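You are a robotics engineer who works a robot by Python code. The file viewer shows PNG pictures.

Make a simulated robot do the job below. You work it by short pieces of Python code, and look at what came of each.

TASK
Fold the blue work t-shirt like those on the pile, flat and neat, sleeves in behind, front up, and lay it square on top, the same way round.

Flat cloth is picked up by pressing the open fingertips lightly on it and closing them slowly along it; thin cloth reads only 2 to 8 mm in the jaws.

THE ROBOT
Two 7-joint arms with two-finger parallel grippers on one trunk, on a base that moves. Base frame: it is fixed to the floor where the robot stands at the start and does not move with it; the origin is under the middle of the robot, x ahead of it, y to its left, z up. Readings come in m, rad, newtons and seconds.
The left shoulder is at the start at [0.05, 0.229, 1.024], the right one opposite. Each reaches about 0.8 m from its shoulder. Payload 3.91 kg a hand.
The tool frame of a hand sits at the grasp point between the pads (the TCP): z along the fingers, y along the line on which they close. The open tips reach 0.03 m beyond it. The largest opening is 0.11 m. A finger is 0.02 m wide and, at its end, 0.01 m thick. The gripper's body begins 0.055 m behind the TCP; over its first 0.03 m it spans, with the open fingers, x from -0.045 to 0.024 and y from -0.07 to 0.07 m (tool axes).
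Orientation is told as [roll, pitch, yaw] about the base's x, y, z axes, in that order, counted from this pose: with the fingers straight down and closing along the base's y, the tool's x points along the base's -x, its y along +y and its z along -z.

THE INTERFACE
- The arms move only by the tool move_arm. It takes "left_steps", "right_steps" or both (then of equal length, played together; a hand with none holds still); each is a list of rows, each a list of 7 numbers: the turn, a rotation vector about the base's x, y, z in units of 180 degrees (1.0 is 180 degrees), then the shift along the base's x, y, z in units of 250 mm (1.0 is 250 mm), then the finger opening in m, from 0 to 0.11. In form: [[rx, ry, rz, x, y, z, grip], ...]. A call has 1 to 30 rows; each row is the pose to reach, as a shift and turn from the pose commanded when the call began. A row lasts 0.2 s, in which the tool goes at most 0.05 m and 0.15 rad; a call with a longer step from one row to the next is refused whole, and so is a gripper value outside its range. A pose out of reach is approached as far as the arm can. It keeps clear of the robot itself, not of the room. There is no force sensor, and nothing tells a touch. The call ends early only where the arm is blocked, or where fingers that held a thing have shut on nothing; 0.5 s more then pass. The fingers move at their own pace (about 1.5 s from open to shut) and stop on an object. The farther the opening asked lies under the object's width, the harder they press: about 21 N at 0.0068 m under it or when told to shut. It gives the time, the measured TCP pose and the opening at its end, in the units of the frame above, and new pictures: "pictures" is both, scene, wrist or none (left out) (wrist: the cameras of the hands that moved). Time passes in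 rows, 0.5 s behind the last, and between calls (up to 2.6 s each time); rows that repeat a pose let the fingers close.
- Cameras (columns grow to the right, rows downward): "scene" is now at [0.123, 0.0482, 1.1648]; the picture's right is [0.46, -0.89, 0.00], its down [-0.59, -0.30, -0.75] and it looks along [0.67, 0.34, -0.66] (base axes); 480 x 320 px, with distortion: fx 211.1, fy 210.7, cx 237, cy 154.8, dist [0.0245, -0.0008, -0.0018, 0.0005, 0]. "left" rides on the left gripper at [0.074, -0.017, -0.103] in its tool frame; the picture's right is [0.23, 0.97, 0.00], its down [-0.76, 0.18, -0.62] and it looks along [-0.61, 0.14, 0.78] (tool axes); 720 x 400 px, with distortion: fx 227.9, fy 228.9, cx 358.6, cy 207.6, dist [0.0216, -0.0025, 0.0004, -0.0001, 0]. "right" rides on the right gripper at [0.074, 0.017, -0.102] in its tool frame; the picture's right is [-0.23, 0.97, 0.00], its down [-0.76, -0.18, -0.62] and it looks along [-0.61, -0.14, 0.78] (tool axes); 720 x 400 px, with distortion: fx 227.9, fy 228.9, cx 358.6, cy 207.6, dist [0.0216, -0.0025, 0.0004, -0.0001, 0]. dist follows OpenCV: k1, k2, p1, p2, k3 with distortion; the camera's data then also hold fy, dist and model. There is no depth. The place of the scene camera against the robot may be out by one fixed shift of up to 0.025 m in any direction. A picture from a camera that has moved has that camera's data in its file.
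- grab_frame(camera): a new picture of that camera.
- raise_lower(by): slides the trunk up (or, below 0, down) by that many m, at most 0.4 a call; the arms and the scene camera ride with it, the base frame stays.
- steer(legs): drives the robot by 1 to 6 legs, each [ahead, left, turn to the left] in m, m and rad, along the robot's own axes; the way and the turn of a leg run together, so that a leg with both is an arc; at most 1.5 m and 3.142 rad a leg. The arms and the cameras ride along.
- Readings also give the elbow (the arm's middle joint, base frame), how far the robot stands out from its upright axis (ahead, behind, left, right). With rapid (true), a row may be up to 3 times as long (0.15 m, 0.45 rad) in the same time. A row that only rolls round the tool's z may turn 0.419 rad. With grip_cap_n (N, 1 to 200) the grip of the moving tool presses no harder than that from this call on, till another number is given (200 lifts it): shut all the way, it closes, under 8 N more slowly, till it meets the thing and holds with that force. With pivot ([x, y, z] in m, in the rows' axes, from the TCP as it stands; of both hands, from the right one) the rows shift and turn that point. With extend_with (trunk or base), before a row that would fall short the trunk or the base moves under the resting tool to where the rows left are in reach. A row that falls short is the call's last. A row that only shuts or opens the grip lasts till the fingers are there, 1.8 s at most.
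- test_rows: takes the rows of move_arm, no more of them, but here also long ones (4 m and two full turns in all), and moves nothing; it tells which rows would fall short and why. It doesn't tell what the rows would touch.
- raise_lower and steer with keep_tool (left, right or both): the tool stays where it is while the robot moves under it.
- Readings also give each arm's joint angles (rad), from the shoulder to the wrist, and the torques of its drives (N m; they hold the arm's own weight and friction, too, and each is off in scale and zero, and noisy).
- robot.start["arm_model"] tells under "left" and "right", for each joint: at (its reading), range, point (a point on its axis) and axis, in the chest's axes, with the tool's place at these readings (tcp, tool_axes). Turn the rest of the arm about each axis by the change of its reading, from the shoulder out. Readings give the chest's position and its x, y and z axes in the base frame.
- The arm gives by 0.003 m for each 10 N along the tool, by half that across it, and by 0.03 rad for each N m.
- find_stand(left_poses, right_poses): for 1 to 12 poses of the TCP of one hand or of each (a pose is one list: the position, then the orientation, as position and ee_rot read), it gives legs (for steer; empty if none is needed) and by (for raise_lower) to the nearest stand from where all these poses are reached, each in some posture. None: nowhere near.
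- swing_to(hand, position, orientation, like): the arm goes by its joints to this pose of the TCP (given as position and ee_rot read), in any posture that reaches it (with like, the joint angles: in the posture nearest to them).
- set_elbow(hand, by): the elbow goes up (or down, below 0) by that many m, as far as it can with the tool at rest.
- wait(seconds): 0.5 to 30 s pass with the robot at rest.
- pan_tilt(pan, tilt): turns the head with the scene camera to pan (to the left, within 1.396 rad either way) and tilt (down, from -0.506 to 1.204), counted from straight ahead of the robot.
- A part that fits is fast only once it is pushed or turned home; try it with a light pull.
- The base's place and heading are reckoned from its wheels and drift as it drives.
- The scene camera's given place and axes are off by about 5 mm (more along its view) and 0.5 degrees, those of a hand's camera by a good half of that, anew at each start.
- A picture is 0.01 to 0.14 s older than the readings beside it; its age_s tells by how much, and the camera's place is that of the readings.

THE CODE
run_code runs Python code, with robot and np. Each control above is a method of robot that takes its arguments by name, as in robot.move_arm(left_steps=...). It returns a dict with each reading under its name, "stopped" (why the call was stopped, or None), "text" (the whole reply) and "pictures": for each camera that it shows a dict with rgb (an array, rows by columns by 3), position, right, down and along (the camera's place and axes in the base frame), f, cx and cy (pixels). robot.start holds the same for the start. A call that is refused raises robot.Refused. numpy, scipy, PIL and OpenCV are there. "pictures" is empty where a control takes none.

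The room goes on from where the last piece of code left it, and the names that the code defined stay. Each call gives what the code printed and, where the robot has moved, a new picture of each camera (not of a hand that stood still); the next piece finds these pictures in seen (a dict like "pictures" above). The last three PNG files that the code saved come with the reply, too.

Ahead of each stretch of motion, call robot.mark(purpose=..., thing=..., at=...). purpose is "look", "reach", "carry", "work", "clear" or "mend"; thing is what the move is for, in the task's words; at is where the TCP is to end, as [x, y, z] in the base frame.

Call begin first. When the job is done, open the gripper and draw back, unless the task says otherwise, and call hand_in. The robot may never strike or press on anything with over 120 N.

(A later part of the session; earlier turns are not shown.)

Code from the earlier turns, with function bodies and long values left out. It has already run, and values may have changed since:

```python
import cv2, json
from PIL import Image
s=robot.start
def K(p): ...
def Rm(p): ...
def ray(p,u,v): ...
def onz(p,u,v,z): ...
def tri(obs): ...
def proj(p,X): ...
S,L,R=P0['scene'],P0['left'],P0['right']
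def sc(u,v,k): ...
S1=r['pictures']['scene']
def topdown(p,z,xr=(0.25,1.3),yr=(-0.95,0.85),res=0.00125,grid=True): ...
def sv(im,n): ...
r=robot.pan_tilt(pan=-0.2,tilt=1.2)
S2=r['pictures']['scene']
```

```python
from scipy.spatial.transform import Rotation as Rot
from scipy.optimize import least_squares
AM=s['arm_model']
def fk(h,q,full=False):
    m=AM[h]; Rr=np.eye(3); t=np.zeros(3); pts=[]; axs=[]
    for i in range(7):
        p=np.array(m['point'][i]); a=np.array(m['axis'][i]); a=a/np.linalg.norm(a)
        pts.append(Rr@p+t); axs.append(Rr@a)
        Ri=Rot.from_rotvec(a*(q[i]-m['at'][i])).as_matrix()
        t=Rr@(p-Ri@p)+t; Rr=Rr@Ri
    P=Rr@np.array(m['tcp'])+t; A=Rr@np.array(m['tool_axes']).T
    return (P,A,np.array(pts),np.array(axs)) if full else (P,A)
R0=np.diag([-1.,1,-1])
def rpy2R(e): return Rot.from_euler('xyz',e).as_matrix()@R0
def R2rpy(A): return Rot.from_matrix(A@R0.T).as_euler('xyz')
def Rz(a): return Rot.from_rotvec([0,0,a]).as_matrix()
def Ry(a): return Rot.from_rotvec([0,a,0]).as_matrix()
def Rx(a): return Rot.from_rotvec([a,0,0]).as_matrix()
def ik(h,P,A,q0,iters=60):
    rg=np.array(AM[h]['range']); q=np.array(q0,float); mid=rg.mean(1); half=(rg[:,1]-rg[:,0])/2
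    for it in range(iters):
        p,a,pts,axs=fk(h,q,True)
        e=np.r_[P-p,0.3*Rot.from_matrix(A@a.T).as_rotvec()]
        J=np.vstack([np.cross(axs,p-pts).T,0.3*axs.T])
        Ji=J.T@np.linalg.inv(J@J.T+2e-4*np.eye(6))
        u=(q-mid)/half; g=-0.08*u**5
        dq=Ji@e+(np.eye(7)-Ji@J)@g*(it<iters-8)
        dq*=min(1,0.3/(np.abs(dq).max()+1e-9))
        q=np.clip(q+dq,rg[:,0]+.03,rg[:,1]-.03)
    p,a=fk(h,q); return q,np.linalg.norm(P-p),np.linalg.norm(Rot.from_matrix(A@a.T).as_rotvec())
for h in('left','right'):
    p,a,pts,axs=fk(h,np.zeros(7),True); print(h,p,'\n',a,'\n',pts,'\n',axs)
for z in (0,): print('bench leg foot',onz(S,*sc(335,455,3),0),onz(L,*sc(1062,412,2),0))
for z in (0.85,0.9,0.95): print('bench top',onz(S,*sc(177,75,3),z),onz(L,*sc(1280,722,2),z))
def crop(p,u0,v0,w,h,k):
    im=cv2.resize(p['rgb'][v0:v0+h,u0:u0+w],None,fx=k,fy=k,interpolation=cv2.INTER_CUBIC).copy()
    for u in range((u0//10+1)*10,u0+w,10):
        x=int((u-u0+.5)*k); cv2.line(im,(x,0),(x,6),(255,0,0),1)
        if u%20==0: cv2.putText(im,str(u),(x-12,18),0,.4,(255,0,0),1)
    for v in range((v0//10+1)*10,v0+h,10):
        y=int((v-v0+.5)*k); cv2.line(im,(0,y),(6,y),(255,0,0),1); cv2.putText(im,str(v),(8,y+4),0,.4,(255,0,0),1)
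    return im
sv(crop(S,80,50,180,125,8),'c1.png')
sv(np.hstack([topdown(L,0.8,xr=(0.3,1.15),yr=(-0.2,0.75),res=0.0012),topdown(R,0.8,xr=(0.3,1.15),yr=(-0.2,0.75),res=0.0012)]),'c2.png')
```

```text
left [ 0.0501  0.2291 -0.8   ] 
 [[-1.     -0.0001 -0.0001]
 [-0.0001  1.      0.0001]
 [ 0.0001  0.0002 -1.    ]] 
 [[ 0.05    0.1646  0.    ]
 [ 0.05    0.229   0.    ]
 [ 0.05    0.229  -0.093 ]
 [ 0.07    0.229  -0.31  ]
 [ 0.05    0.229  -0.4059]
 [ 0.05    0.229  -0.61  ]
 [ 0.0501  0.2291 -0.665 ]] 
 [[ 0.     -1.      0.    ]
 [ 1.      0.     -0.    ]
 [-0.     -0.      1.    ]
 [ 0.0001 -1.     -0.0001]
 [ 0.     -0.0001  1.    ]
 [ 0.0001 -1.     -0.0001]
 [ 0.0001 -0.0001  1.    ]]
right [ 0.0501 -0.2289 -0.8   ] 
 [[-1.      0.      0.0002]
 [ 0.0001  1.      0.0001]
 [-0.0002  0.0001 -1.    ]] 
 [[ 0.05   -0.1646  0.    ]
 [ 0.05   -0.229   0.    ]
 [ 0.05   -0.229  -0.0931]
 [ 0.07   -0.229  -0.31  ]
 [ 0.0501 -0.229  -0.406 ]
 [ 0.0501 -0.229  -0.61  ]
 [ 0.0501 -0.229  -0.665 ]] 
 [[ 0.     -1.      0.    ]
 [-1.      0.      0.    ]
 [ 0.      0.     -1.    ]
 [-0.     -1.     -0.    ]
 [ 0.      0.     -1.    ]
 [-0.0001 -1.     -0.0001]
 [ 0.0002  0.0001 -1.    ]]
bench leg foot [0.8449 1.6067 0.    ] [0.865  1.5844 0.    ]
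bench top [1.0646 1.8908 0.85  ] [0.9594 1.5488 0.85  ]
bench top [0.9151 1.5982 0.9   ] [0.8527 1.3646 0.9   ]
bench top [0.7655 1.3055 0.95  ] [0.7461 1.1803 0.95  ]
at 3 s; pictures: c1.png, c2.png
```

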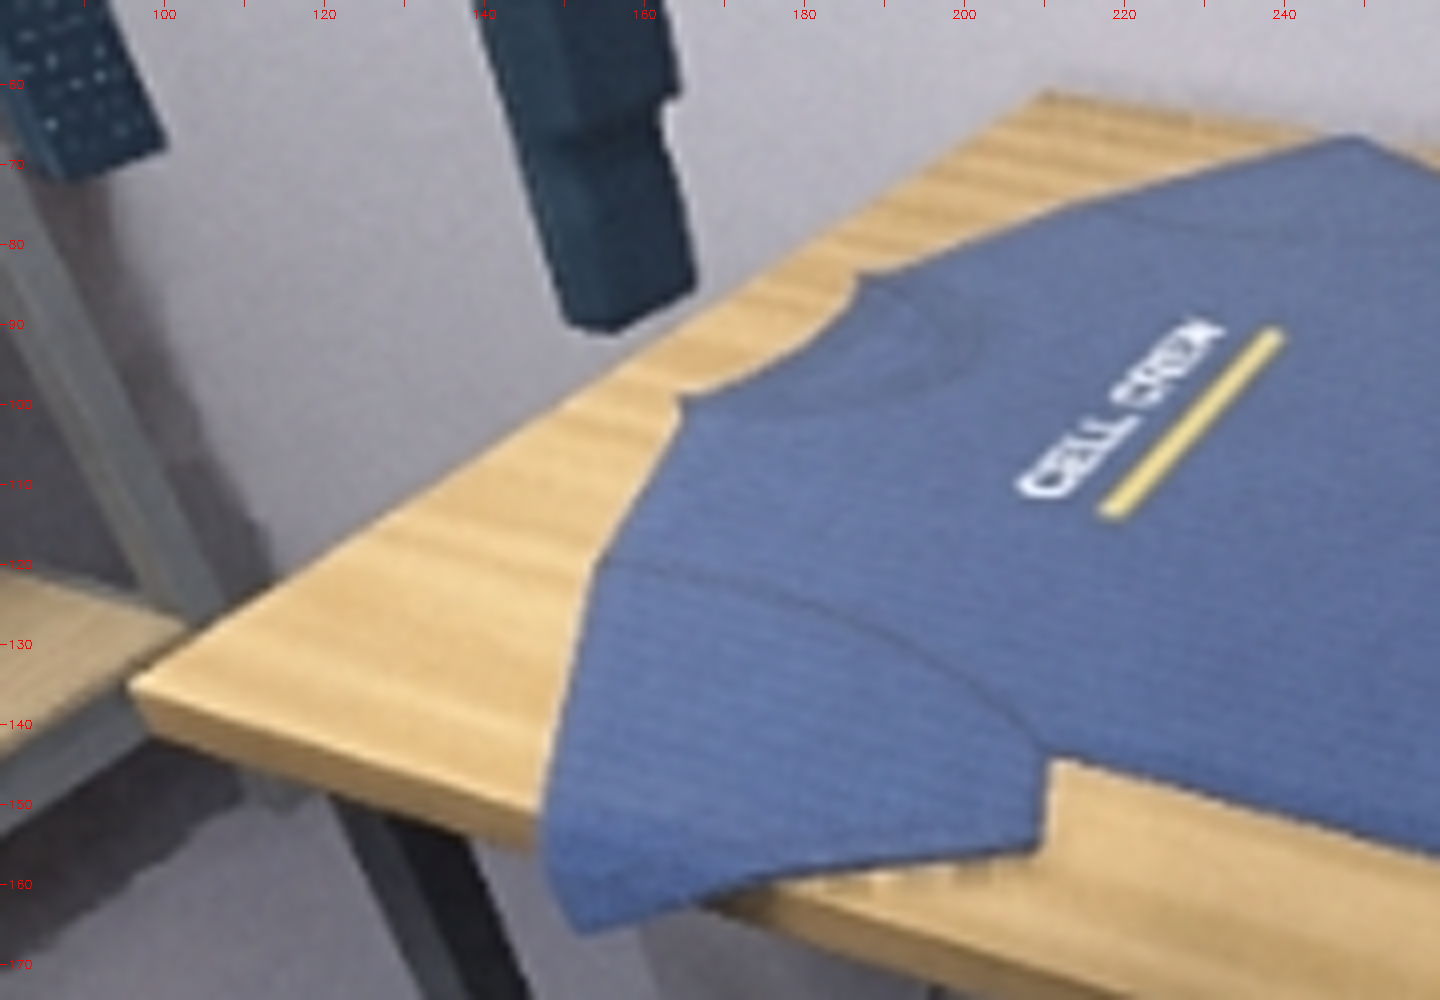

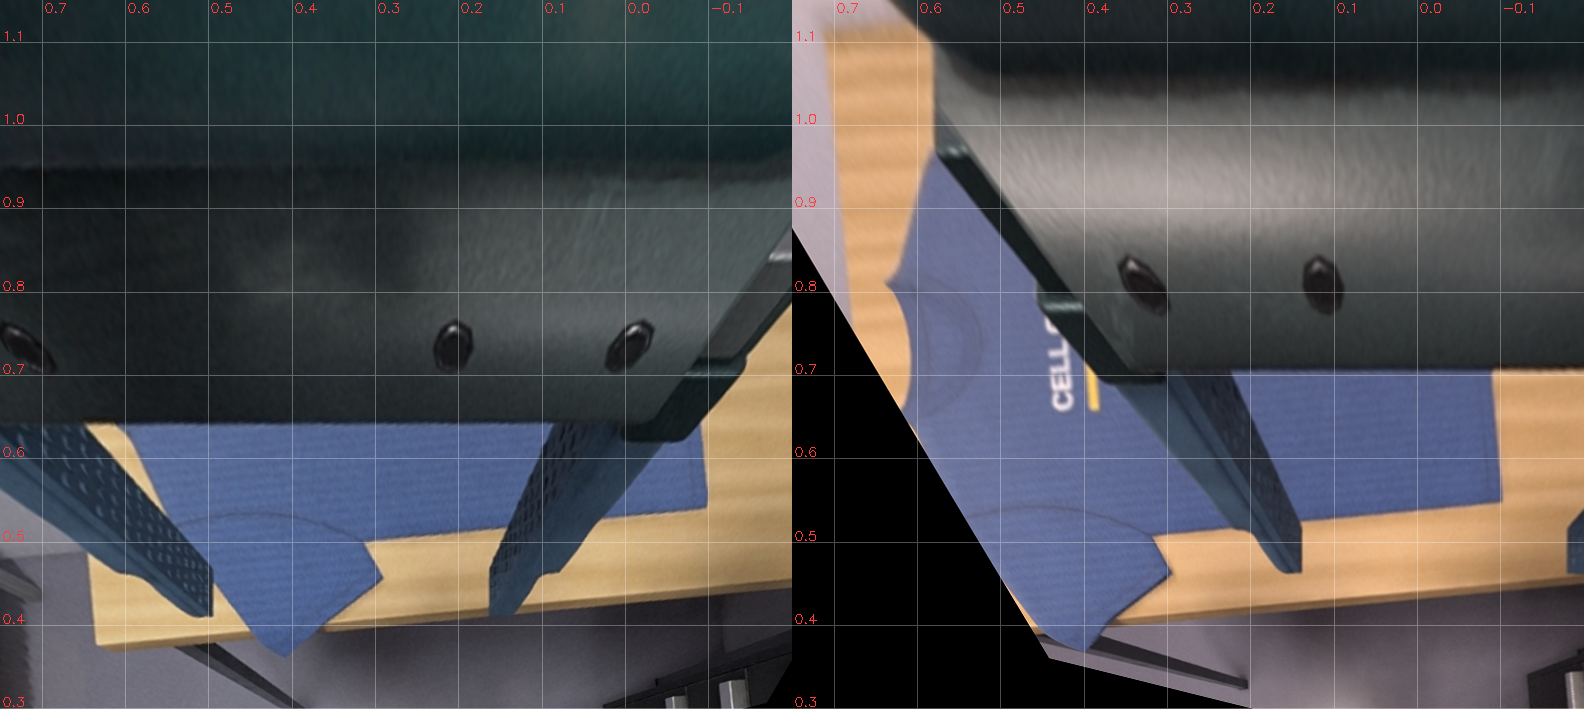

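```python
sv(crop(S,255,65,180,130,8),'c1.png')
sv(np.vstack([crop(S1,0,110,200,110,7),crop(S2,0,0,200,110,7)[:700]]),'c2.png')
sv(np.vstack([np.hstack([crop(L,120,155,50,40,8),crop(L,325,165,50,40,8),crop(L,485,155,50,40,8)]),
   np.hstack([crop(R,305,185,50,40,8),crop(R,535,108,50,40,8),crop(R,555,190,50,40,8)]),
   np.hstack([crop(R,655,215,50,40,8),crop(R,620,280,50,40,8),crop(S2,205,0,50,40,8)])]),'c3.png')
```

```text
at 3 s; pictures: c1.png, c2.png, c3.png
```

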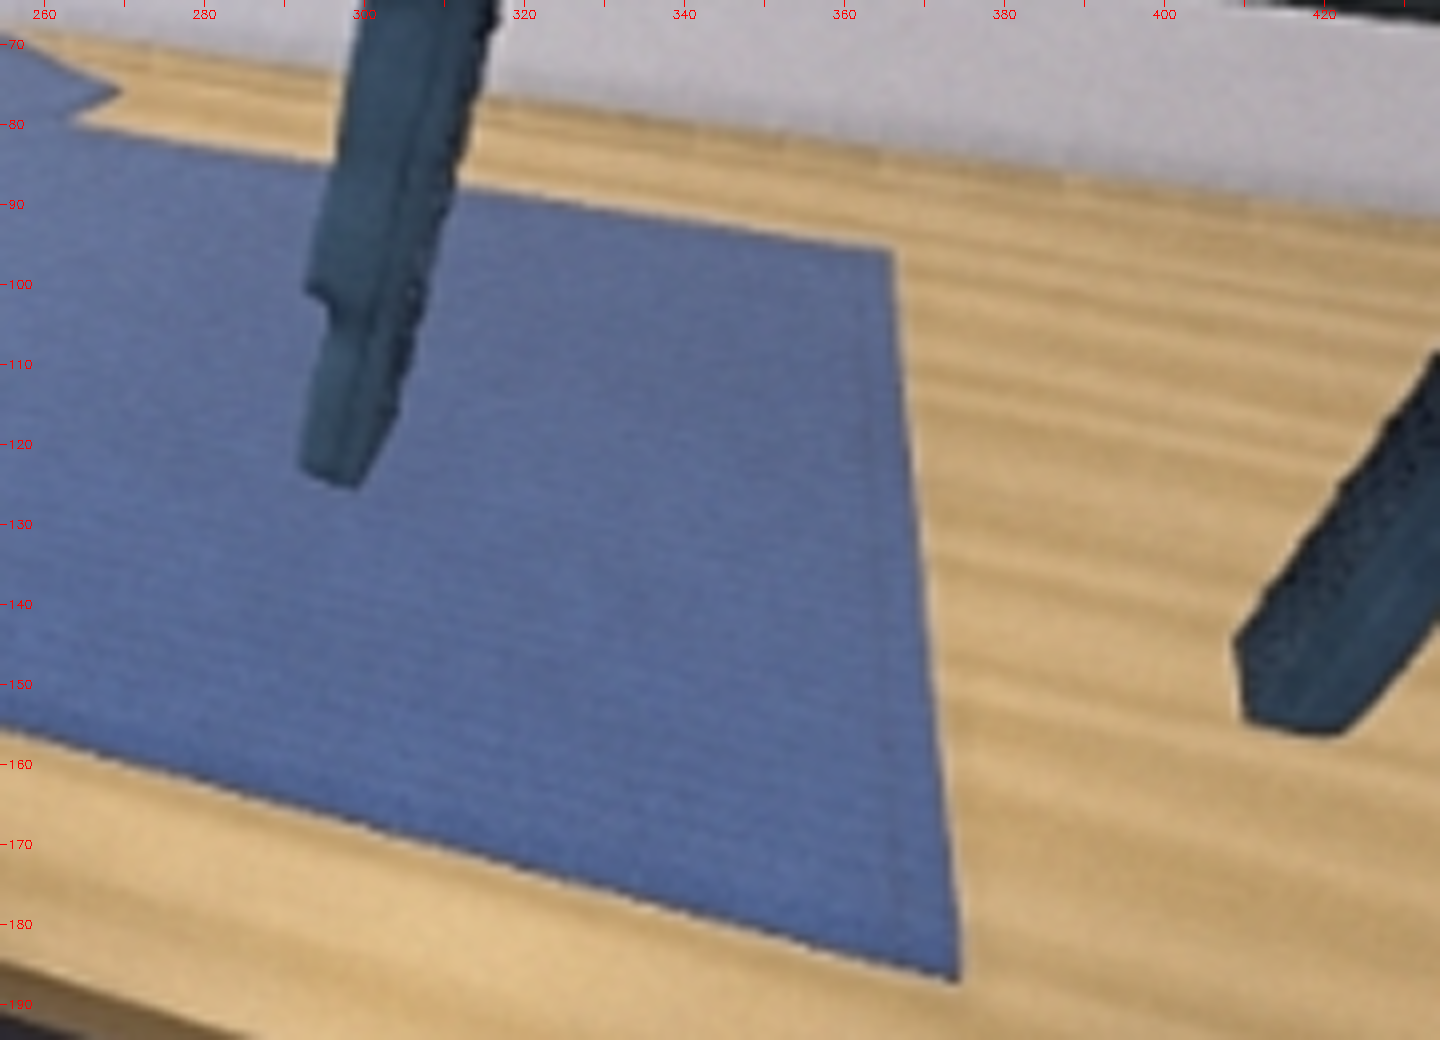

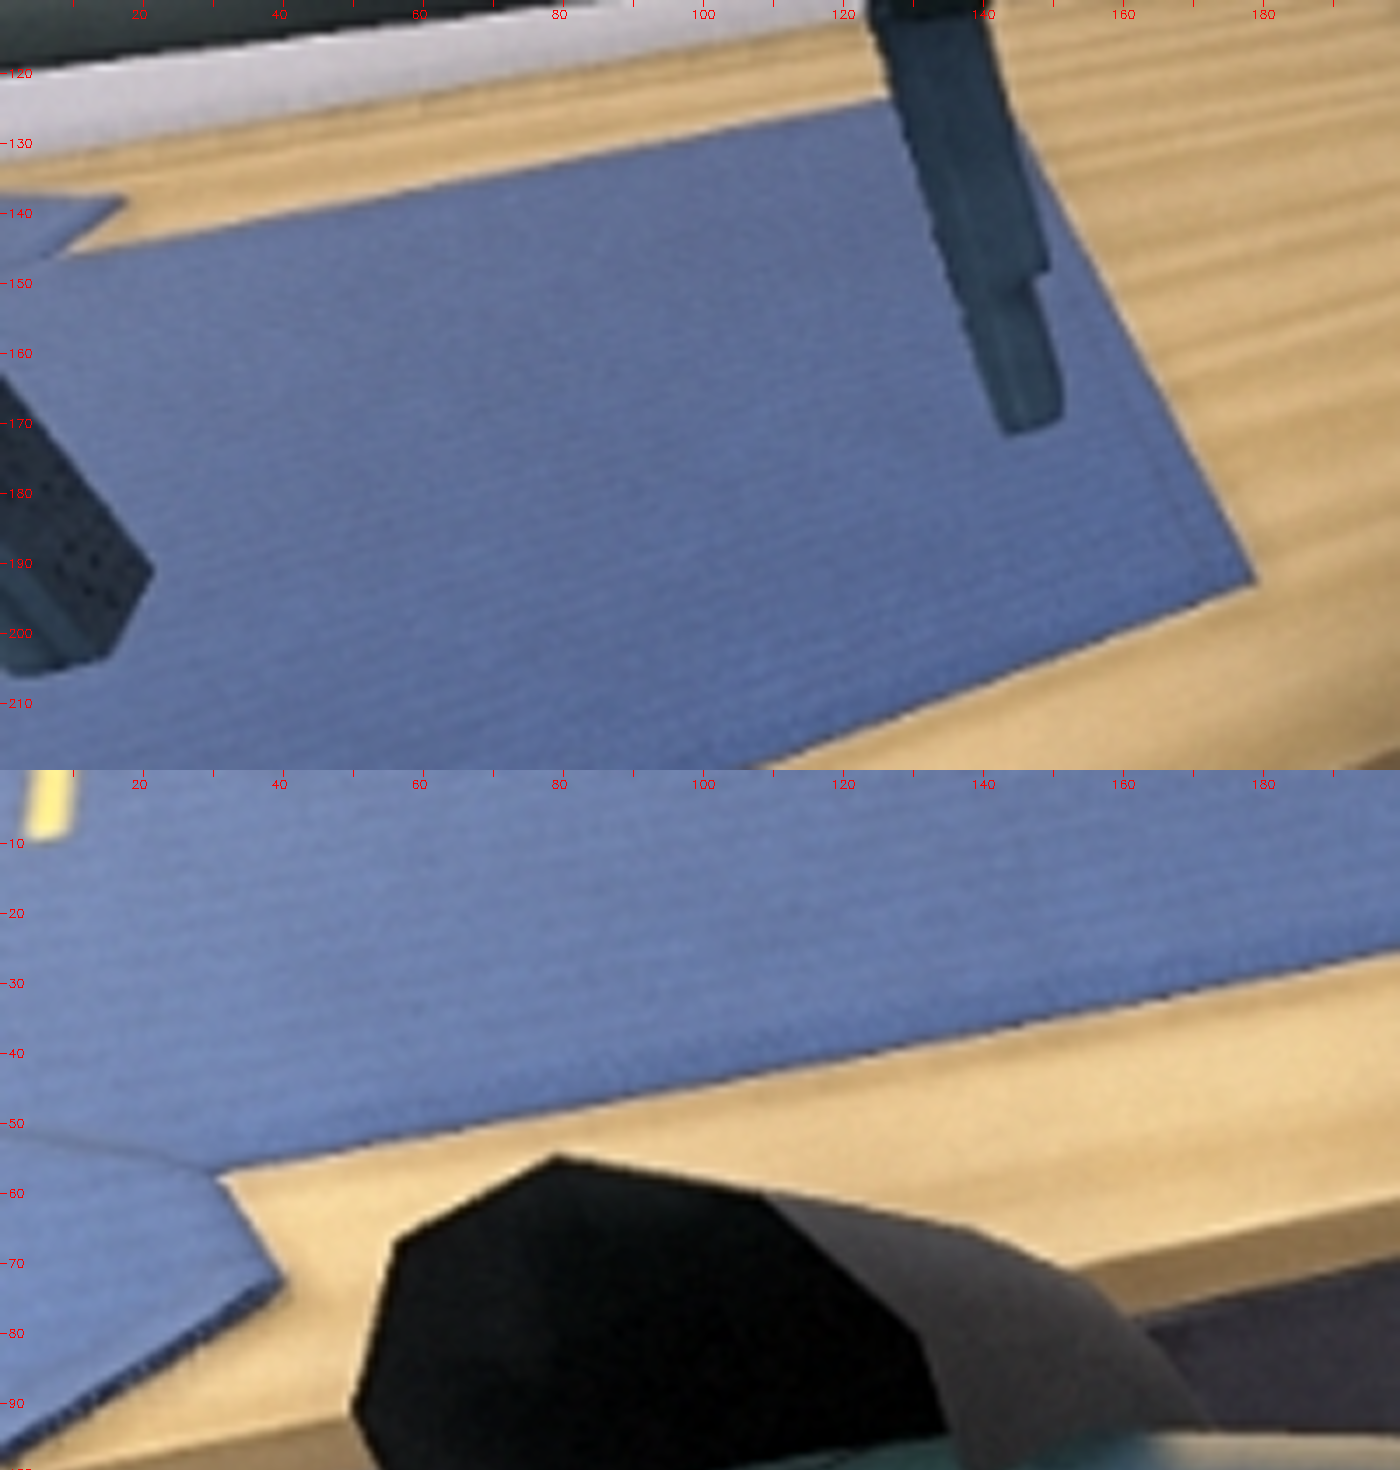

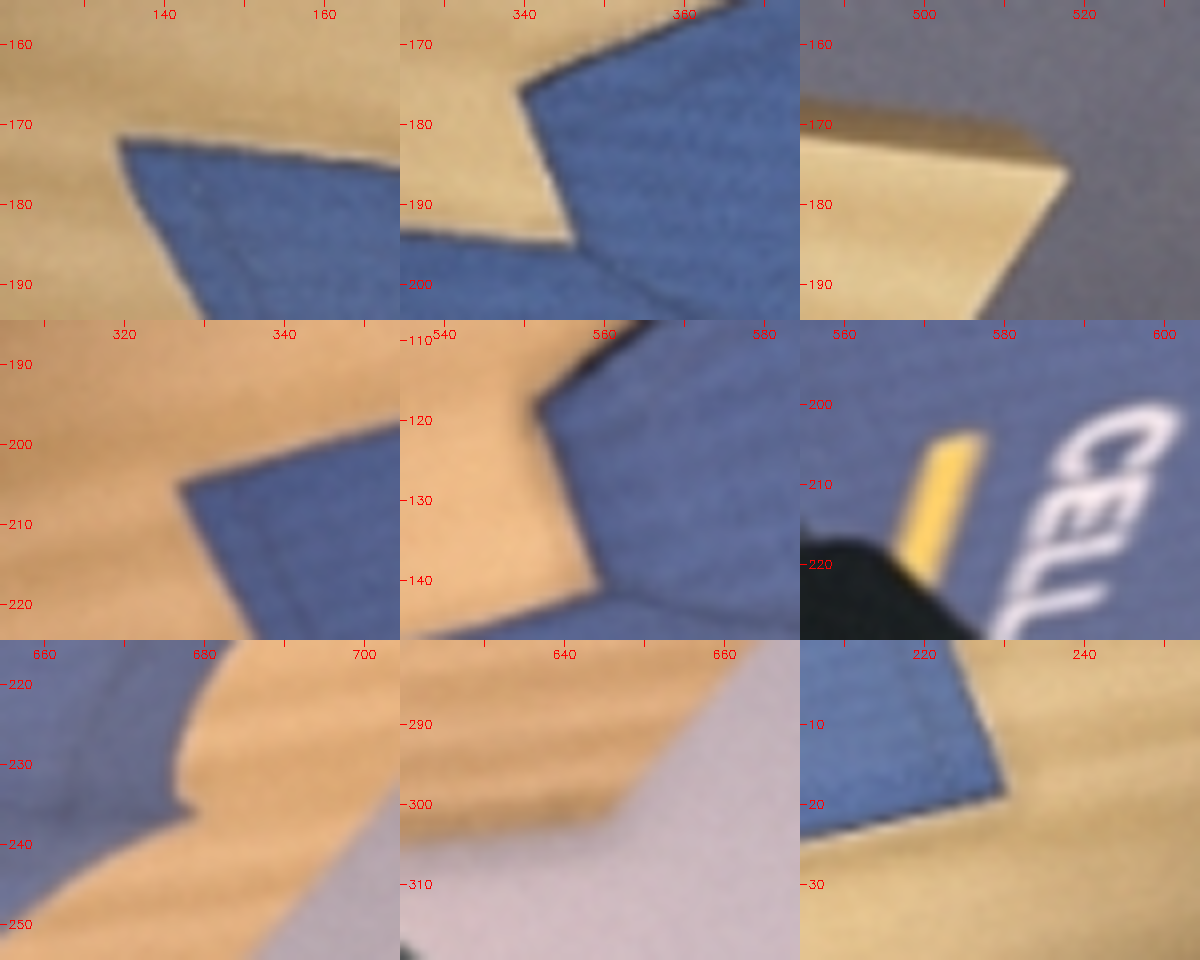

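```python
def adj(p,x,kind):
    q=dict(p); Rr=Rm(p)
    if kind=='scene': q['position']=np.array(p['position'])+x[6:9]+Rr@x[0:3]
    else: q['position']=np.array(p['position'])+Rr@x[0:3]
    Rn=Rr@Rot.from_rotvec(x[3:6]).as_matrix()
    q['right'],q['down'],q['along']=Rn[:,0],Rn[:,1],Rn[:,2]; return q
cams={'S':S,'S1':S1,'S2':S2,'L':L,'R':R}
obs={'hemN':(0.003,{'S':(374.7,187.4),'S1':(179.2,192.9),'S2':(230.7,19.0),'L':(134.2,171.7),'R':(326.4,205.2)}),
'armN':(0.003,{'S':(210.8,144.0),'S2':(30.5,57.7),'L':(346.4,195.1),'R':(559.7,141.2)}),
'slN':(0.006,{'S':(209.6,155.5),'S2':(40.3,72.0),'L':(339.3,175.9),'R':(551.3,118.0)}),
'tabNL':(0.0,{'S':(95.2,135.2),'L':(518.5,175.8)}),
'tabFL':(0.0,{'S':(210.2,61.0),'R':(645.5,301.8)}),
'barN':(0.004,{'S':(218.0,114.2),'S2':(6.2,9.4),'R':(574.6,203.9)}),
'hpsF':(0.004,{'S':(186.7,83.3),'R':(679.5,236.0)}),
'slF':(0.004,{'S':(270.0,75.8),'S1':(18.2,138.0)}),
'armF':(0.003,{'S':(262.8,79.6),'S1':(8.0,146.1)}),
}
def tp(h,v,st=s): return np.array(st[h+'_position'])+rpy2R(st[h+'_ee_rot'])@np.array(v)
fing=[('left',(0.008,0.055,0.03),'S',(87.5,72.5)),('left',(-0.008,0.055,0.03),'S',(100.3,68)),
('left',(0.008,-0.055,0.03),'S',(150,89.5)),('right',(0.008,0.055,0.03),'S',(299.3,125.6)),
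('right',(0.008,-0.055,0.03),'S',(410,154.8)),('right',(-0.008,-0.055,0.03),'S',(408.6,144.5)),
('right',(0.008,0.055,0.03),'S1',(15,203.3)),('right',(-0.008,0.055,0.03),'S1',(21.7,191)),('right',(0.008,-0.055,0.03),'S1',(143,171.8))]
names=list(obs)
def unpack(x):
    cs={k:adj(cams[k],x[0:9],'scene') for k in('S','S1','S2')}; cs['L']=adj(L,x[9:15],'h'); cs['R']=adj(R,x[15:21],'h'); return cs
def res(x):
    cs=unpack(x); zt=x[21]; r=[]
    for i,n in enumerate(names):
        X=[x[28+2*i],x[29+2*i],zt+obs[n][0]]
        for c,uv in obs[n][1].items(): r+=list((proj(cs[c],X)[0]-uv)/0.5)
    for h,v,c,uv in fing:
        r+=list((proj(cs[c],tp(h,v)+(x[22:25] if h=='left' else x[25:28]))[0]-uv)/1.5)
    r+=list(x[0:3]/0.004)+list(x[3:6]/0.006)+list(x[6:9]/0.012)+list(x[9:12]/0.003)+list(x[12:15]/0.005)+list(x[15:18]/0.003)+list(x[18:21]/0.005)+list(x[22:28]/0.0025)
    return np.array(r)
x0=np.zeros(28+2*len(names)); x0[21]=0.8
for i,n in enumerate(names): x0[28+2*i:30+2*i]=onz(S,*obs[n][1]['S'],0.8)[:2]
sol=least_squares(res,x0); x=sol.x
cov=np.linalg.inv(sol.jac.T@sol.jac)
print('cost',sol.cost,'scene',x[:9],'L',x[9:15],'R',x[15:21],'zt',x[21],np.sqrt(cov[21,21]),x[22:28]); print(np.round(sol.fun,1))
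for i,n in enumerate(names): print(n,x[28+2*i:30+2*i])
XS=x[:9].copy(); ZT=x[21]; cs=unpack(x)
for n,uv in dict(hpsN=(164,98.8),shN=(153.8,120),hemF=(366.2,95.7),tipF=(249,66.3),barF=(239.3,90.7),shF=(213,75)).items(): print(n,onz(cs['S'],*uv,ZT+.004))
sv(topdown(cs['S'],ZT+.003),'t0.png'); sv(topdown(cs['S1'],ZT+0.04),'t1.png')
```

```text
cost 9.079717206725412 scene [ 0.001   0.0013 -0.0035  0.0013 -0.0016 -0.0093  0.002  -0.0098  0.0088] L [-0.0007  0.0016 -0.0012 -0.0019 -0.0004  0.0005] R [ 0.0017 -0.003   0.0026  0.003   0.0008  0.0007] zt 0.8014216579771856 0.004347427601380547 [ 0.0001  0.0005  0.002  -0.0005 -0.001  -0.001 ]
[-0.3  0.3  0.9 -0.3 -0.1 -0.4 -0.  -0.1  0.5 -0.2  0.   0.2  0.2 -0.4
  1.   0.3 -0.5 -0.4 -0.  -0.4 -0.4  0.3 -1.  -0.1  0.3  0.1  0.1  0.2
  0.1  0.1  0.2 -0.2  0.  -0.1 -0.2 -0.3 -0.1  0.1 -0.2 -0.  -0.3  0.8
  0.   0.4  0.   0.1 -0.  -0.1  0.4 -0.1 -0.2  0.2  0.8 -0.  -0.7  0.6
 -0.   0.   0.2  0.  -0.  -0.7  0.2  0.2  0.4 -0.1 -0.4  0.7 -0.4 -0.3
  0.3  0.3 -0.9  0.2 -0.3 -1.6  0.2 -0.8  0.7 -0.2  0.5 -0.4 -0.4 -0.1
  0.1  0.6 -1.   0.9  0.6  0.2  0.1  0.   0.2  0.8 -0.2 -0.4 -0.4]
hemN [ 0.5402 -0.0956]
armN [0.4998 0.314 ]
slN [0.4558 0.289 ]
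tabNL [0.378  0.6355]
tabFL [1.0958 0.703 ]
barN [0.6467 0.3806]
hpsF [0.7942 0.6256]
slF [1.044  0.3468]
armF [0.9922 0.3596]
hpsN [0.6445 0.6143 0.8054]
shN [0.517  0.5421 0.8054]
hemF [ 1.0271 -0.0502  0.8054]
tipF [1.1101 0.4836 0.8054]
barF [0.841  0.3995 0.8054]
shF [0.9293 0.5799 0.8054]
at 3 s; pictures: t0.png, t1.png
```

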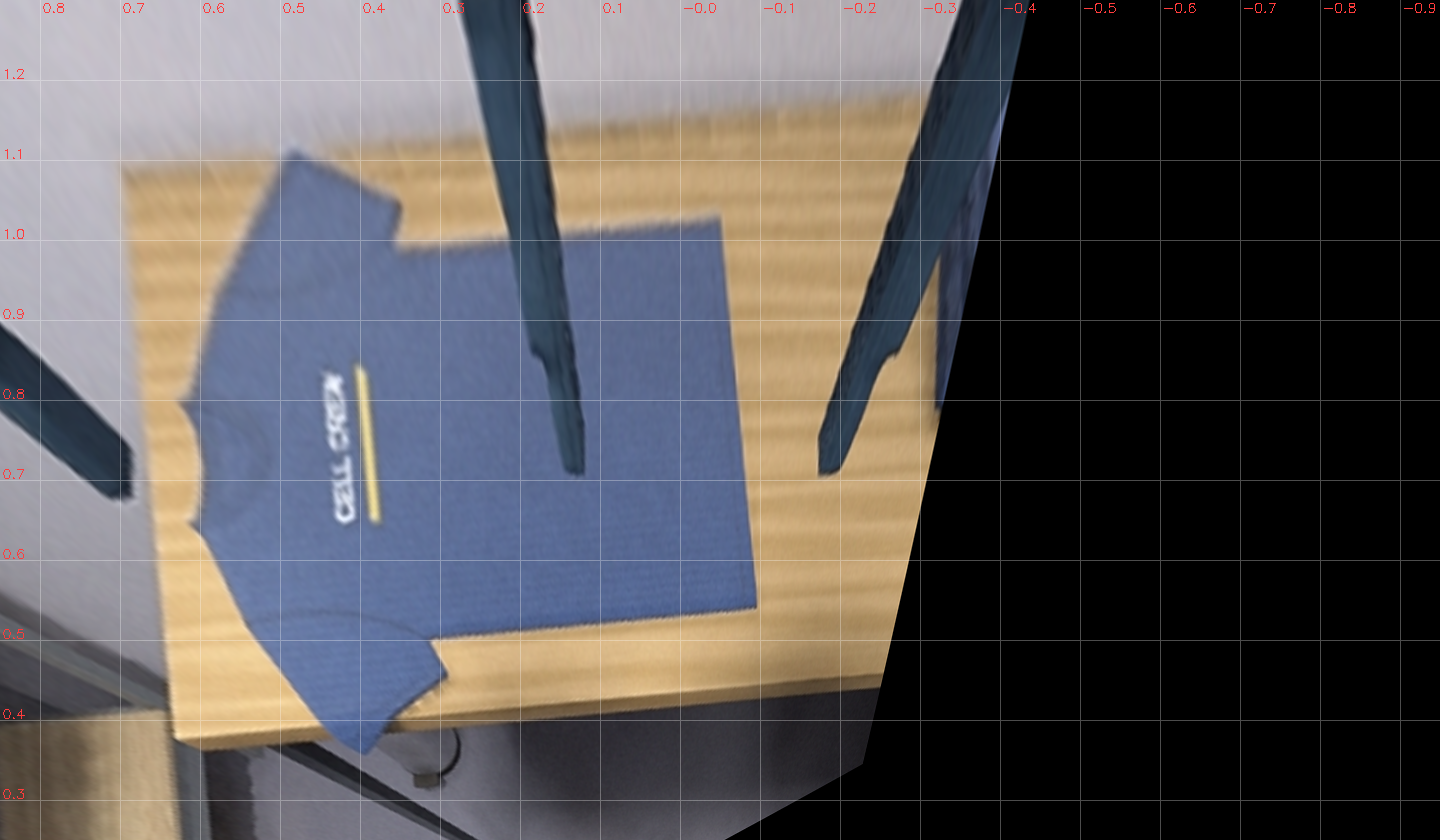

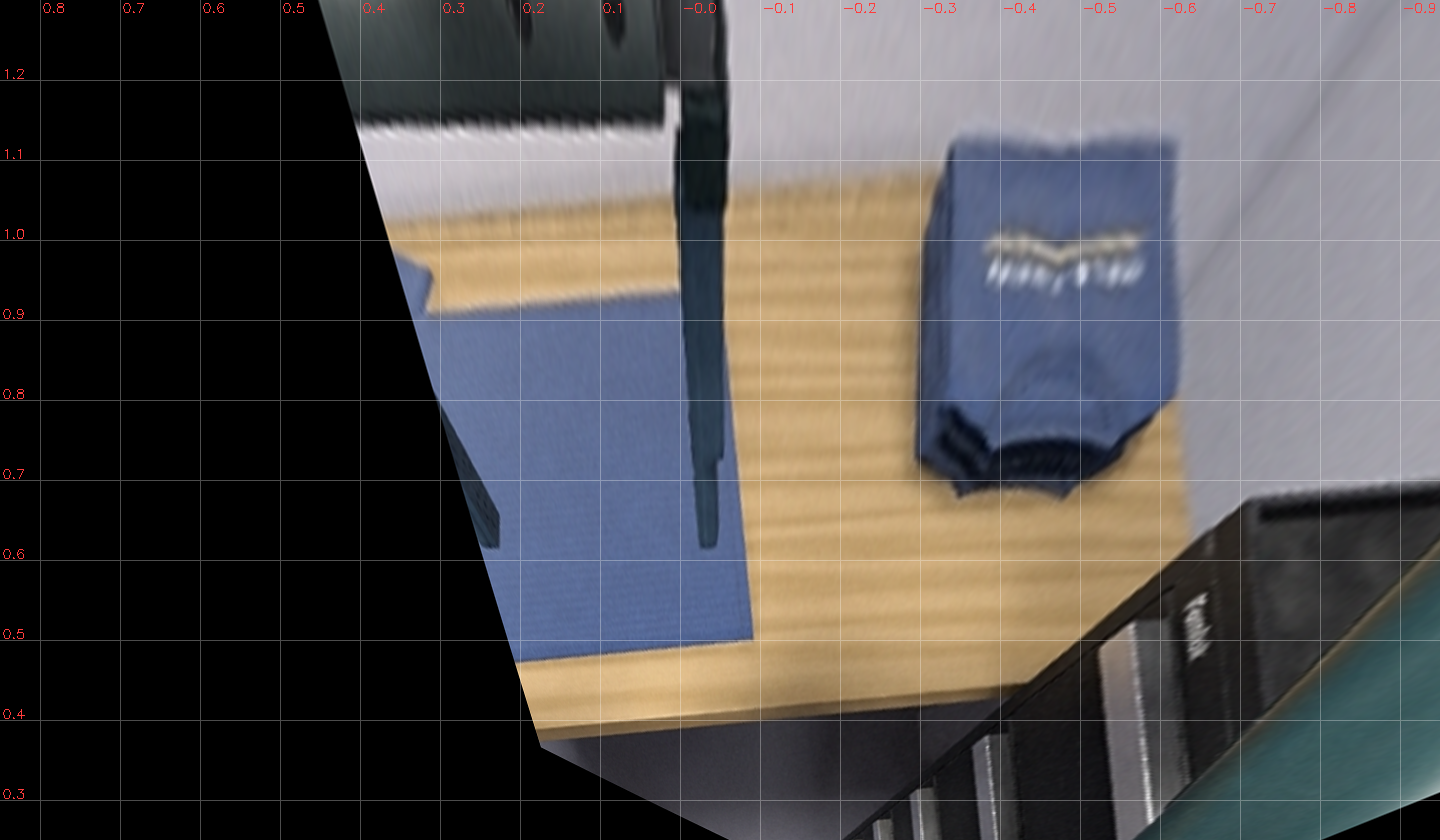

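```python
TH=0.093; O=np.array([0.378,0.6355,0.]); RT=Rz(TH)
def T(a,b,z): return O+RT@np.array([a,b,0])+np.array([0,0,z])
def toT(P): return RT.T@(np.array(P)-O)
from scipy.spatial.transform import Slerp
def interp(poses,n=8):
    out=[]
    for (p0,A0),(p1,A1) in zip(poses[:-1],poses[1:]):
        rv=Rot.from_matrix(A1@A0.T).as_rotvec()
        for k in range(1,n+1): out.append((p0+(p1-p0)*k/n,Rot.from_rotvec(rv*k/n).as_matrix()@A0))
    return out
def follow(h,poses,q,n=8,verbose=True):
    # poses in chest frame
    worst=0;wm=9;rg=np.array(AM[h]['range'])
    for i,(p,A) in enumerate(interp(poses,n)):
        q,e,er=ik(h,p,A,q,20); worst=max(worst,e+0.2*er); wm=min(wm,(q-rg[:,0]).min(),(rg[:,1]-q).min())
        if verbose and i%n==n-1: print('   ',np.round(q,2),'elbow',np.round(fk(h,q,True)[2][3],2),'err %.3f %.3f'%(e,er))
    return q,worst,wm
zs=1.2; ar=-0.22
def C(a,b,z): return np.array([a-ar,b+0.41,z-zs])
for h,b in(('left',-0.11),('right',-0.713)):
  for yaw in(np.pi/2,-np.pi/2):
    q0=np.array(AM[h]['at']); G=lambda t:Ry(-t)@Rz(yaw)@R0
    print(h,yaw)
    ps=[fk(h,q0),(C(0.198,b,0.93),G(0)),(C(0.198,b,0.83),G(0)),(C(0.12,b,1.38),G(0.8)),(C(0.36,b,1.12),G(0.8)),(C(0.08,b,0.84),G(0.8))]
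    print(follow(h,ps,q0)[1:])
```

```text
left 1.5707963267948966
    [-0.94  2.35  0.43  1.92 -1.3   0.84 -0.8 ] elbow [0.24 0.44 0.12] err 0.000 0.000
    [-1.12  2.54  0.3   1.78 -1.3   0.51 -0.76] elbow [0.29 0.4  0.09] err 0.033 0.067
    [ 0.34  2.16  0.58  2.03 -1.08  1.38 -0.86] elbow [0.   0.48 0.18] err 0.000 0.000
    [-0.71  2.31  0.58  1.83 -1.86  0.65 -0.45] elbow [0.2  0.45 0.15] err 0.000 0.000
    [-1.12  2.19  0.1   2.48 -2.83  1.3   0.9 ] elbow [0.22 0.48 0.06] err 0.074 0.630
(np.float64(0.20010964807126358), np.float64(0.029999999999999805))
left -1.5707963267948966
    [-1.12  2.13  0.81  1.92 -1.49  1.09 -2.97] elbow [0.22 0.48 0.06] err 0.026 0.942
    [-1.12  2.26  0.62  1.79 -1.44  0.75 -2.97] elbow [0.24 0.46 0.07] err 0.102 1.009
    [-0.45  1.95  1.57  2.03 -1.33  1.78 -2.97] elbow [0.11 0.51 0.12] err 0.001 0.875
    [-0.53  2.54  0.05  1.85 -1.96  0.13 -2.97] elbow [0.2  0.4  0.21] err 0.055 0.362
    [-1.12  2.23  0.08  2.48 -2.83  1.32 -2.2 ] elbow [0.23 0.47 0.06] err 0.080 0.639
(np.float64(0.3039428338640413), np.float64(0.029999999999999805))
right 1.5707963267948966
    [ 1.63  1.11 -1.91  1.92 -1.65  1.3  -2.97] elbow [ 0.2 -0.5  0. ] err 0.001 0.926
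    [ 1.74  0.88 -2.43  1.78 -1.61  0.84 -2.97] elbow [ 0.26 -0.46  0.02] err 0.001 0.870
    [ 2.33  1.17 -1.15  2.03 -1.41  1.92 -2.97] elbow [ 0.14 -0.51  0.1 ] err 0.001 0.855
    [ 2.5   0.78 -2.54  1.82 -1.71  0.57 -2.97] elbow [ 0.2  -0.44  0.17] err 0.067 0.704
    [ 0.97  1.44 -2.08  2.48 -2.83  1.12 -2.89] elbow [ 0.09 -0.53 -0.04] err 0.115 0.697
(np.float64(0.25413516464227603), np.float64(0.029999999999999805))
right -1.5707963267948966
    [ 1.57  1.12 -1.83  1.92 -1.66  1.33 -0.76] elbow [ 0.2  -0.5  -0.01] err 0.000 0.000
    [ 1.16  1.05 -1.63  1.77 -1.87  1.22 -0.78] elbow [ 0.21 -0.49 -0.07] err 0.000 0.000
    [ 2.33  1.17 -1.15  2.03 -1.41  1.92 -0.69] elbow [ 0.14 -0.51  0.1 ] err 0.000 0.000
    [ 1.68  1.08 -1.54  1.83 -2.07  1.11 -0.71] elbow [ 0.21 -0.49  0.02] err 0.000 0.000
    [ 0.38  1.45 -1.47  2.48 -2.83  1.08  0.17] elbow [ 0.07 -0.53 -0.05] err 0.110 0.677
(np.float64(0.24525923565823818), np.float64(0.029999999999999805))
at 3 s; pictures: none, as the robot has not moved
```

```python
qn=np.array([1.0,0.8,-1.2,1.8,1.0,-1.2,-0.7])
zs=1.2; ar=-0.25
QS={}
for h,b,yaw in(('left',-0.11,-np.pi/2),('right',-0.713,np.pi/2)):
    G=lambda t:Ry(-t)@Rz(yaw)@R0
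    print(h,'step1')
    q,e,er=ik(h,C(0.198,b,0.97),G(0),qn); QS[h]=q; print(q,e,er)
    ps=[(C(0.198,b,0.97),G(0)),(C(0.198,b,0.83),G(0)),(C(0.12,b,1.38),G(0.7)),(C(0.36,b,1.12),G(0.7)),(C(0.08,b,0.84),G(0.7))]
    q,w,m=follow(h,ps,q); print(w,m)
    print(h,'step2')
    sg=1 if h=='left' else -1
    def S2p(rot,ac,z,t): # rot 0 at grasp, pi/2 at the end
        return (C(ac+sg*0.11*np.cos(rot),-0.40+sg*0.11*np.sin(rot),z),Ry(-t)@Rz(yaw-np.pi/2+rot)@R0)
    ps=[(C(0.08,b,0.95),G(0.3)),S2p(0,0.2,0.92,0.2),S2p(0,0.2,0.83,0.2),S2p(0,0.2,1.22,0.2),S2p(np.pi/4,0.15,1.22,0.1),S2p(np.pi/2,0.1,1.22,0),S2p(np.pi/2,0.3,0.84,0)]
    q,w,m=follow(h,ps,q); print(w,m)
    # joint swing
    q0=np.array(AM[h]['at'])
    for f in np.linspace(0,1,6):
        p,a,pts,_=fk(h,q0+(QS[h]-q0)*f,True); print('  swing',np.round(p,2),'elbow',np.round(pts[3],2),'wrist',np.round(pts[5],2))
```

```text
left step1
[ 1.3173  1.0589 -1.376   1.8194  1.4448 -1.5747 -0.8226] 3.6821932062951477e-16 5.363398955508653e-16
    [ 1.09  0.97 -1.49  1.65  1.26 -1.28 -0.85] elbow [ 0.22  0.47 -0.09] err 0.000 0.000
    [ 2.32  1.09 -1.23  1.9   1.72 -1.92 -0.73] elbow [0.16 0.5  0.11] err 0.000 0.000
    [ 1.68  0.96 -1.51  1.63  1.19 -1.17 -0.83] elbow [0.24 0.47 0.02] err 0.000 0.000
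    [ 0.67  1.4  -1.61  2.34 -0.08 -0.94  0.06] elbow [ 0.09  0.53 -0.06] err 0.000 0.000
5.700671782378331e-16 0.08246463415477279
left step2
    [ 1.39  0.15 -1.6   1.18  1.25 -1.35 -2.07] elbow [ 0.35  0.26 -0.06] err 0.000 0.000
    [ 1.22  0.09 -1.61  1.02  1.13 -1.22 -2.13] elbow [ 0.34  0.24 -0.11] err 0.000 0.000
    [ 1.96  0.07 -1.52  0.96  1.69 -1.73 -2.24] elbow [0.34 0.23 0.12] err 0.000 0.000
    [ 2.1   0.42 -1.66  1.47  1.95 -1.7  -1.3 ] elbow [0.3  0.34 0.15] err 0.000 0.000
    [ 2.22  0.65 -1.62  1.92  2.18 -1.71 -0.27] elbow [0.26 0.4  0.16] err 0.000 0.000
    [ 1.31  0.34 -1.7   1.11  1.44 -1.27 -0.76] elbow [ 0.34  0.31 -0.08] err 0.000 0.000
7.169303502778769e-16 0.14375677630077277
  swing [0.3  0.29 0.07] elbow [0.06 0.47 0.19] wrist [0.3  0.29 0.26]
  swing [0.36 0.25 0.12] elbow [0.03 0.51 0.13] wrist [0.3  0.4  0.22]
  swing [0.46 0.33 0.17] elbow [0.04 0.53 0.05] wrist [0.32 0.46 0.14]
  swing [0.55 0.43 0.07] elbow [ 0.08  0.54 -0.01] wrist [0.36 0.45 0.06]
  swing [ 0.56  0.38 -0.12] elbow [ 0.14  0.52 -0.04] wrist [ 0.41  0.39 -0.01]
  swing [ 0.45  0.3  -0.23] elbow [ 0.21  0.49 -0.04] wrist [ 0.45  0.3  -0.04]
right step1
[ 1.3149  1.0643 -1.3732  1.8165  1.4447 -1.5745 -0.8309] 2.2887833992611187e-16 1.9730971797896942e-16
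    [ 1.08  0.98 -1.49  1.65  1.27 -1.28 -0.86] elbow [ 0.22 -0.47 -0.09] err 0.000 0.000
    [ 2.32  1.1  -1.23  1.9   1.72 -1.93 -0.74] elbow [ 0.16 -0.5   0.11] err 0.000 0.000
    [ 1.67  0.96 -1.51  1.62  1.19 -1.17 -0.84] elbow [ 0.24 -0.47  0.02] err 0.000 0.000
    [ 0.67  1.4  -1.61  2.33 -0.09 -0.93  0.06] elbow [ 0.09 -0.53 -0.06] err 0.000 0.000
7.173321457168469e-16 0.07998874210952578
right step2
    [ 1.27  0.26 -1.62  2.01  1.06 -1.62  1.76] elbow [ 0.34 -0.29 -0.09] err 0.000 0.000
    [ 1.14  0.24 -1.77  1.88  0.88 -1.45  1.74] elbow [ 0.33 -0.28 -0.13] err 0.000 0.000
    [ 2.16  0.26 -1.47  1.83  1.99 -1.66  1.61] elbow [ 0.3  -0.29  0.17] err 0.000 0.000
    [ 2.18  0.51 -1.49  1.99  2.12 -1.68  0.74] elbow [ 0.28 -0.36  0.16] err 0.000 0.000
    [ 2.16  0.59 -1.54  1.9   2.15 -1.74 -0.21] elbow [ 0.27 -0.38  0.15] err 0.000 0.000
    [ 1.31  0.29 -1.7   1.08  1.44 -1.28 -0.74] elbow [ 0.34 -0.3  -0.08] err 0.000 0.000
7.61018648352811e-16 0.048555561160151584
  swing [0.35 0.01 0.04] elbow [ 0.3  -0.28  0.18] wrist [0.35 0.01 0.23]
  swing [0.34 0.09 0.09] elbow [ 0.32 -0.33  0.13] wrist [ 0.4  -0.05  0.2 ]
  swing [0.44 0.08 0.16] elbow [ 0.31 -0.38  0.07] wrist [ 0.44 -0.11  0.14]
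  swing [ 0.6  -0.05  0.1 ] elbow [ 0.29 -0.42  0.03] wrist [ 0.46 -0.18  0.08]
  swing [ 0.61 -0.2  -0.09] elbow [ 0.26 -0.46 -0.01] wrist [ 0.47 -0.24  0.02]
  swing [ 0.45 -0.3  -0.23] elbow [ 0.21 -0.49 -0.04] wrist [ 0.45 -0.3  -0.04]
at 3 s; pictures: none, as the robot has not moved
```

```python
robot.mark(purpose='reach',thing='the blue work t-shirt',at=[0.3522,0.0135,1.246])
r=robot.raise_lower(by=0.18)
r=robot.pan_tilt(pan=-0.4,tilt=0.62)
st=r
def scn(p,st):
    x=XS.copy(); x[6:9]=Rz(st['robot x, y, heading'][2])@XS[6:9]; return adj(p,x,'scene')
S3=scn(r['pictures']['scene'],r); print(r['text'])
sv(crop(S3,190,95,130,90,11),'c1.png')
sv(topdown(S3,ZT+0.045,xr=(0.6,1.25),yr=(-0.8,-0.1),res=0.0007),'t1.png')
```

```text
time: 7.2
left_position: [0.2956, 0.2934, 1.2727]
left_ee_rot: [-0.002, 0.004, 0.003]
left_gripper_width: 0.11
left_joint angles: [0.024, 2.213, 0.578, 2.0, -0.726, 1.74, -2.443]
left_joint torques: [5.61, 4.59, 2.74, -2.88, 0.03, 0.02, -0.03]
left_elbow: [0.0619, 0.471, 1.3979]
right_position: [0.3524, 0.0135, 1.246]
right_ee_rot: [-0.004, -0.009, 0.002]
right_gripper_width: 0.11
right_joint angles: [2.185, 0.22, -1.518, 1.613, -0.967, 1.719, -1.689]
right_joint torques: [9.73, 3.2, 4.07, -3.55, 0.09, -0.16, -0.15]
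right_elbow: [0.3, -0.2769, 1.381]
trunk travel left (down, up): [-0.424, 0.079]
robot x, y, heading: [0.0021, -0.0005, 0.001]
stands out: [0.4, 0.3, 0.55, 0.33]
chest position: [-0.0001, 0.0001, 1.2032]
chest axes: [[1.0, 0.0, 0.0], [0.0, 1.0, 0.0], [0.0, 0.0, 1.0]]
head pan, tilt: [-0.4, 0.62]
at 7 s; pictures: scene, right, left, c1.png, t1.png
```

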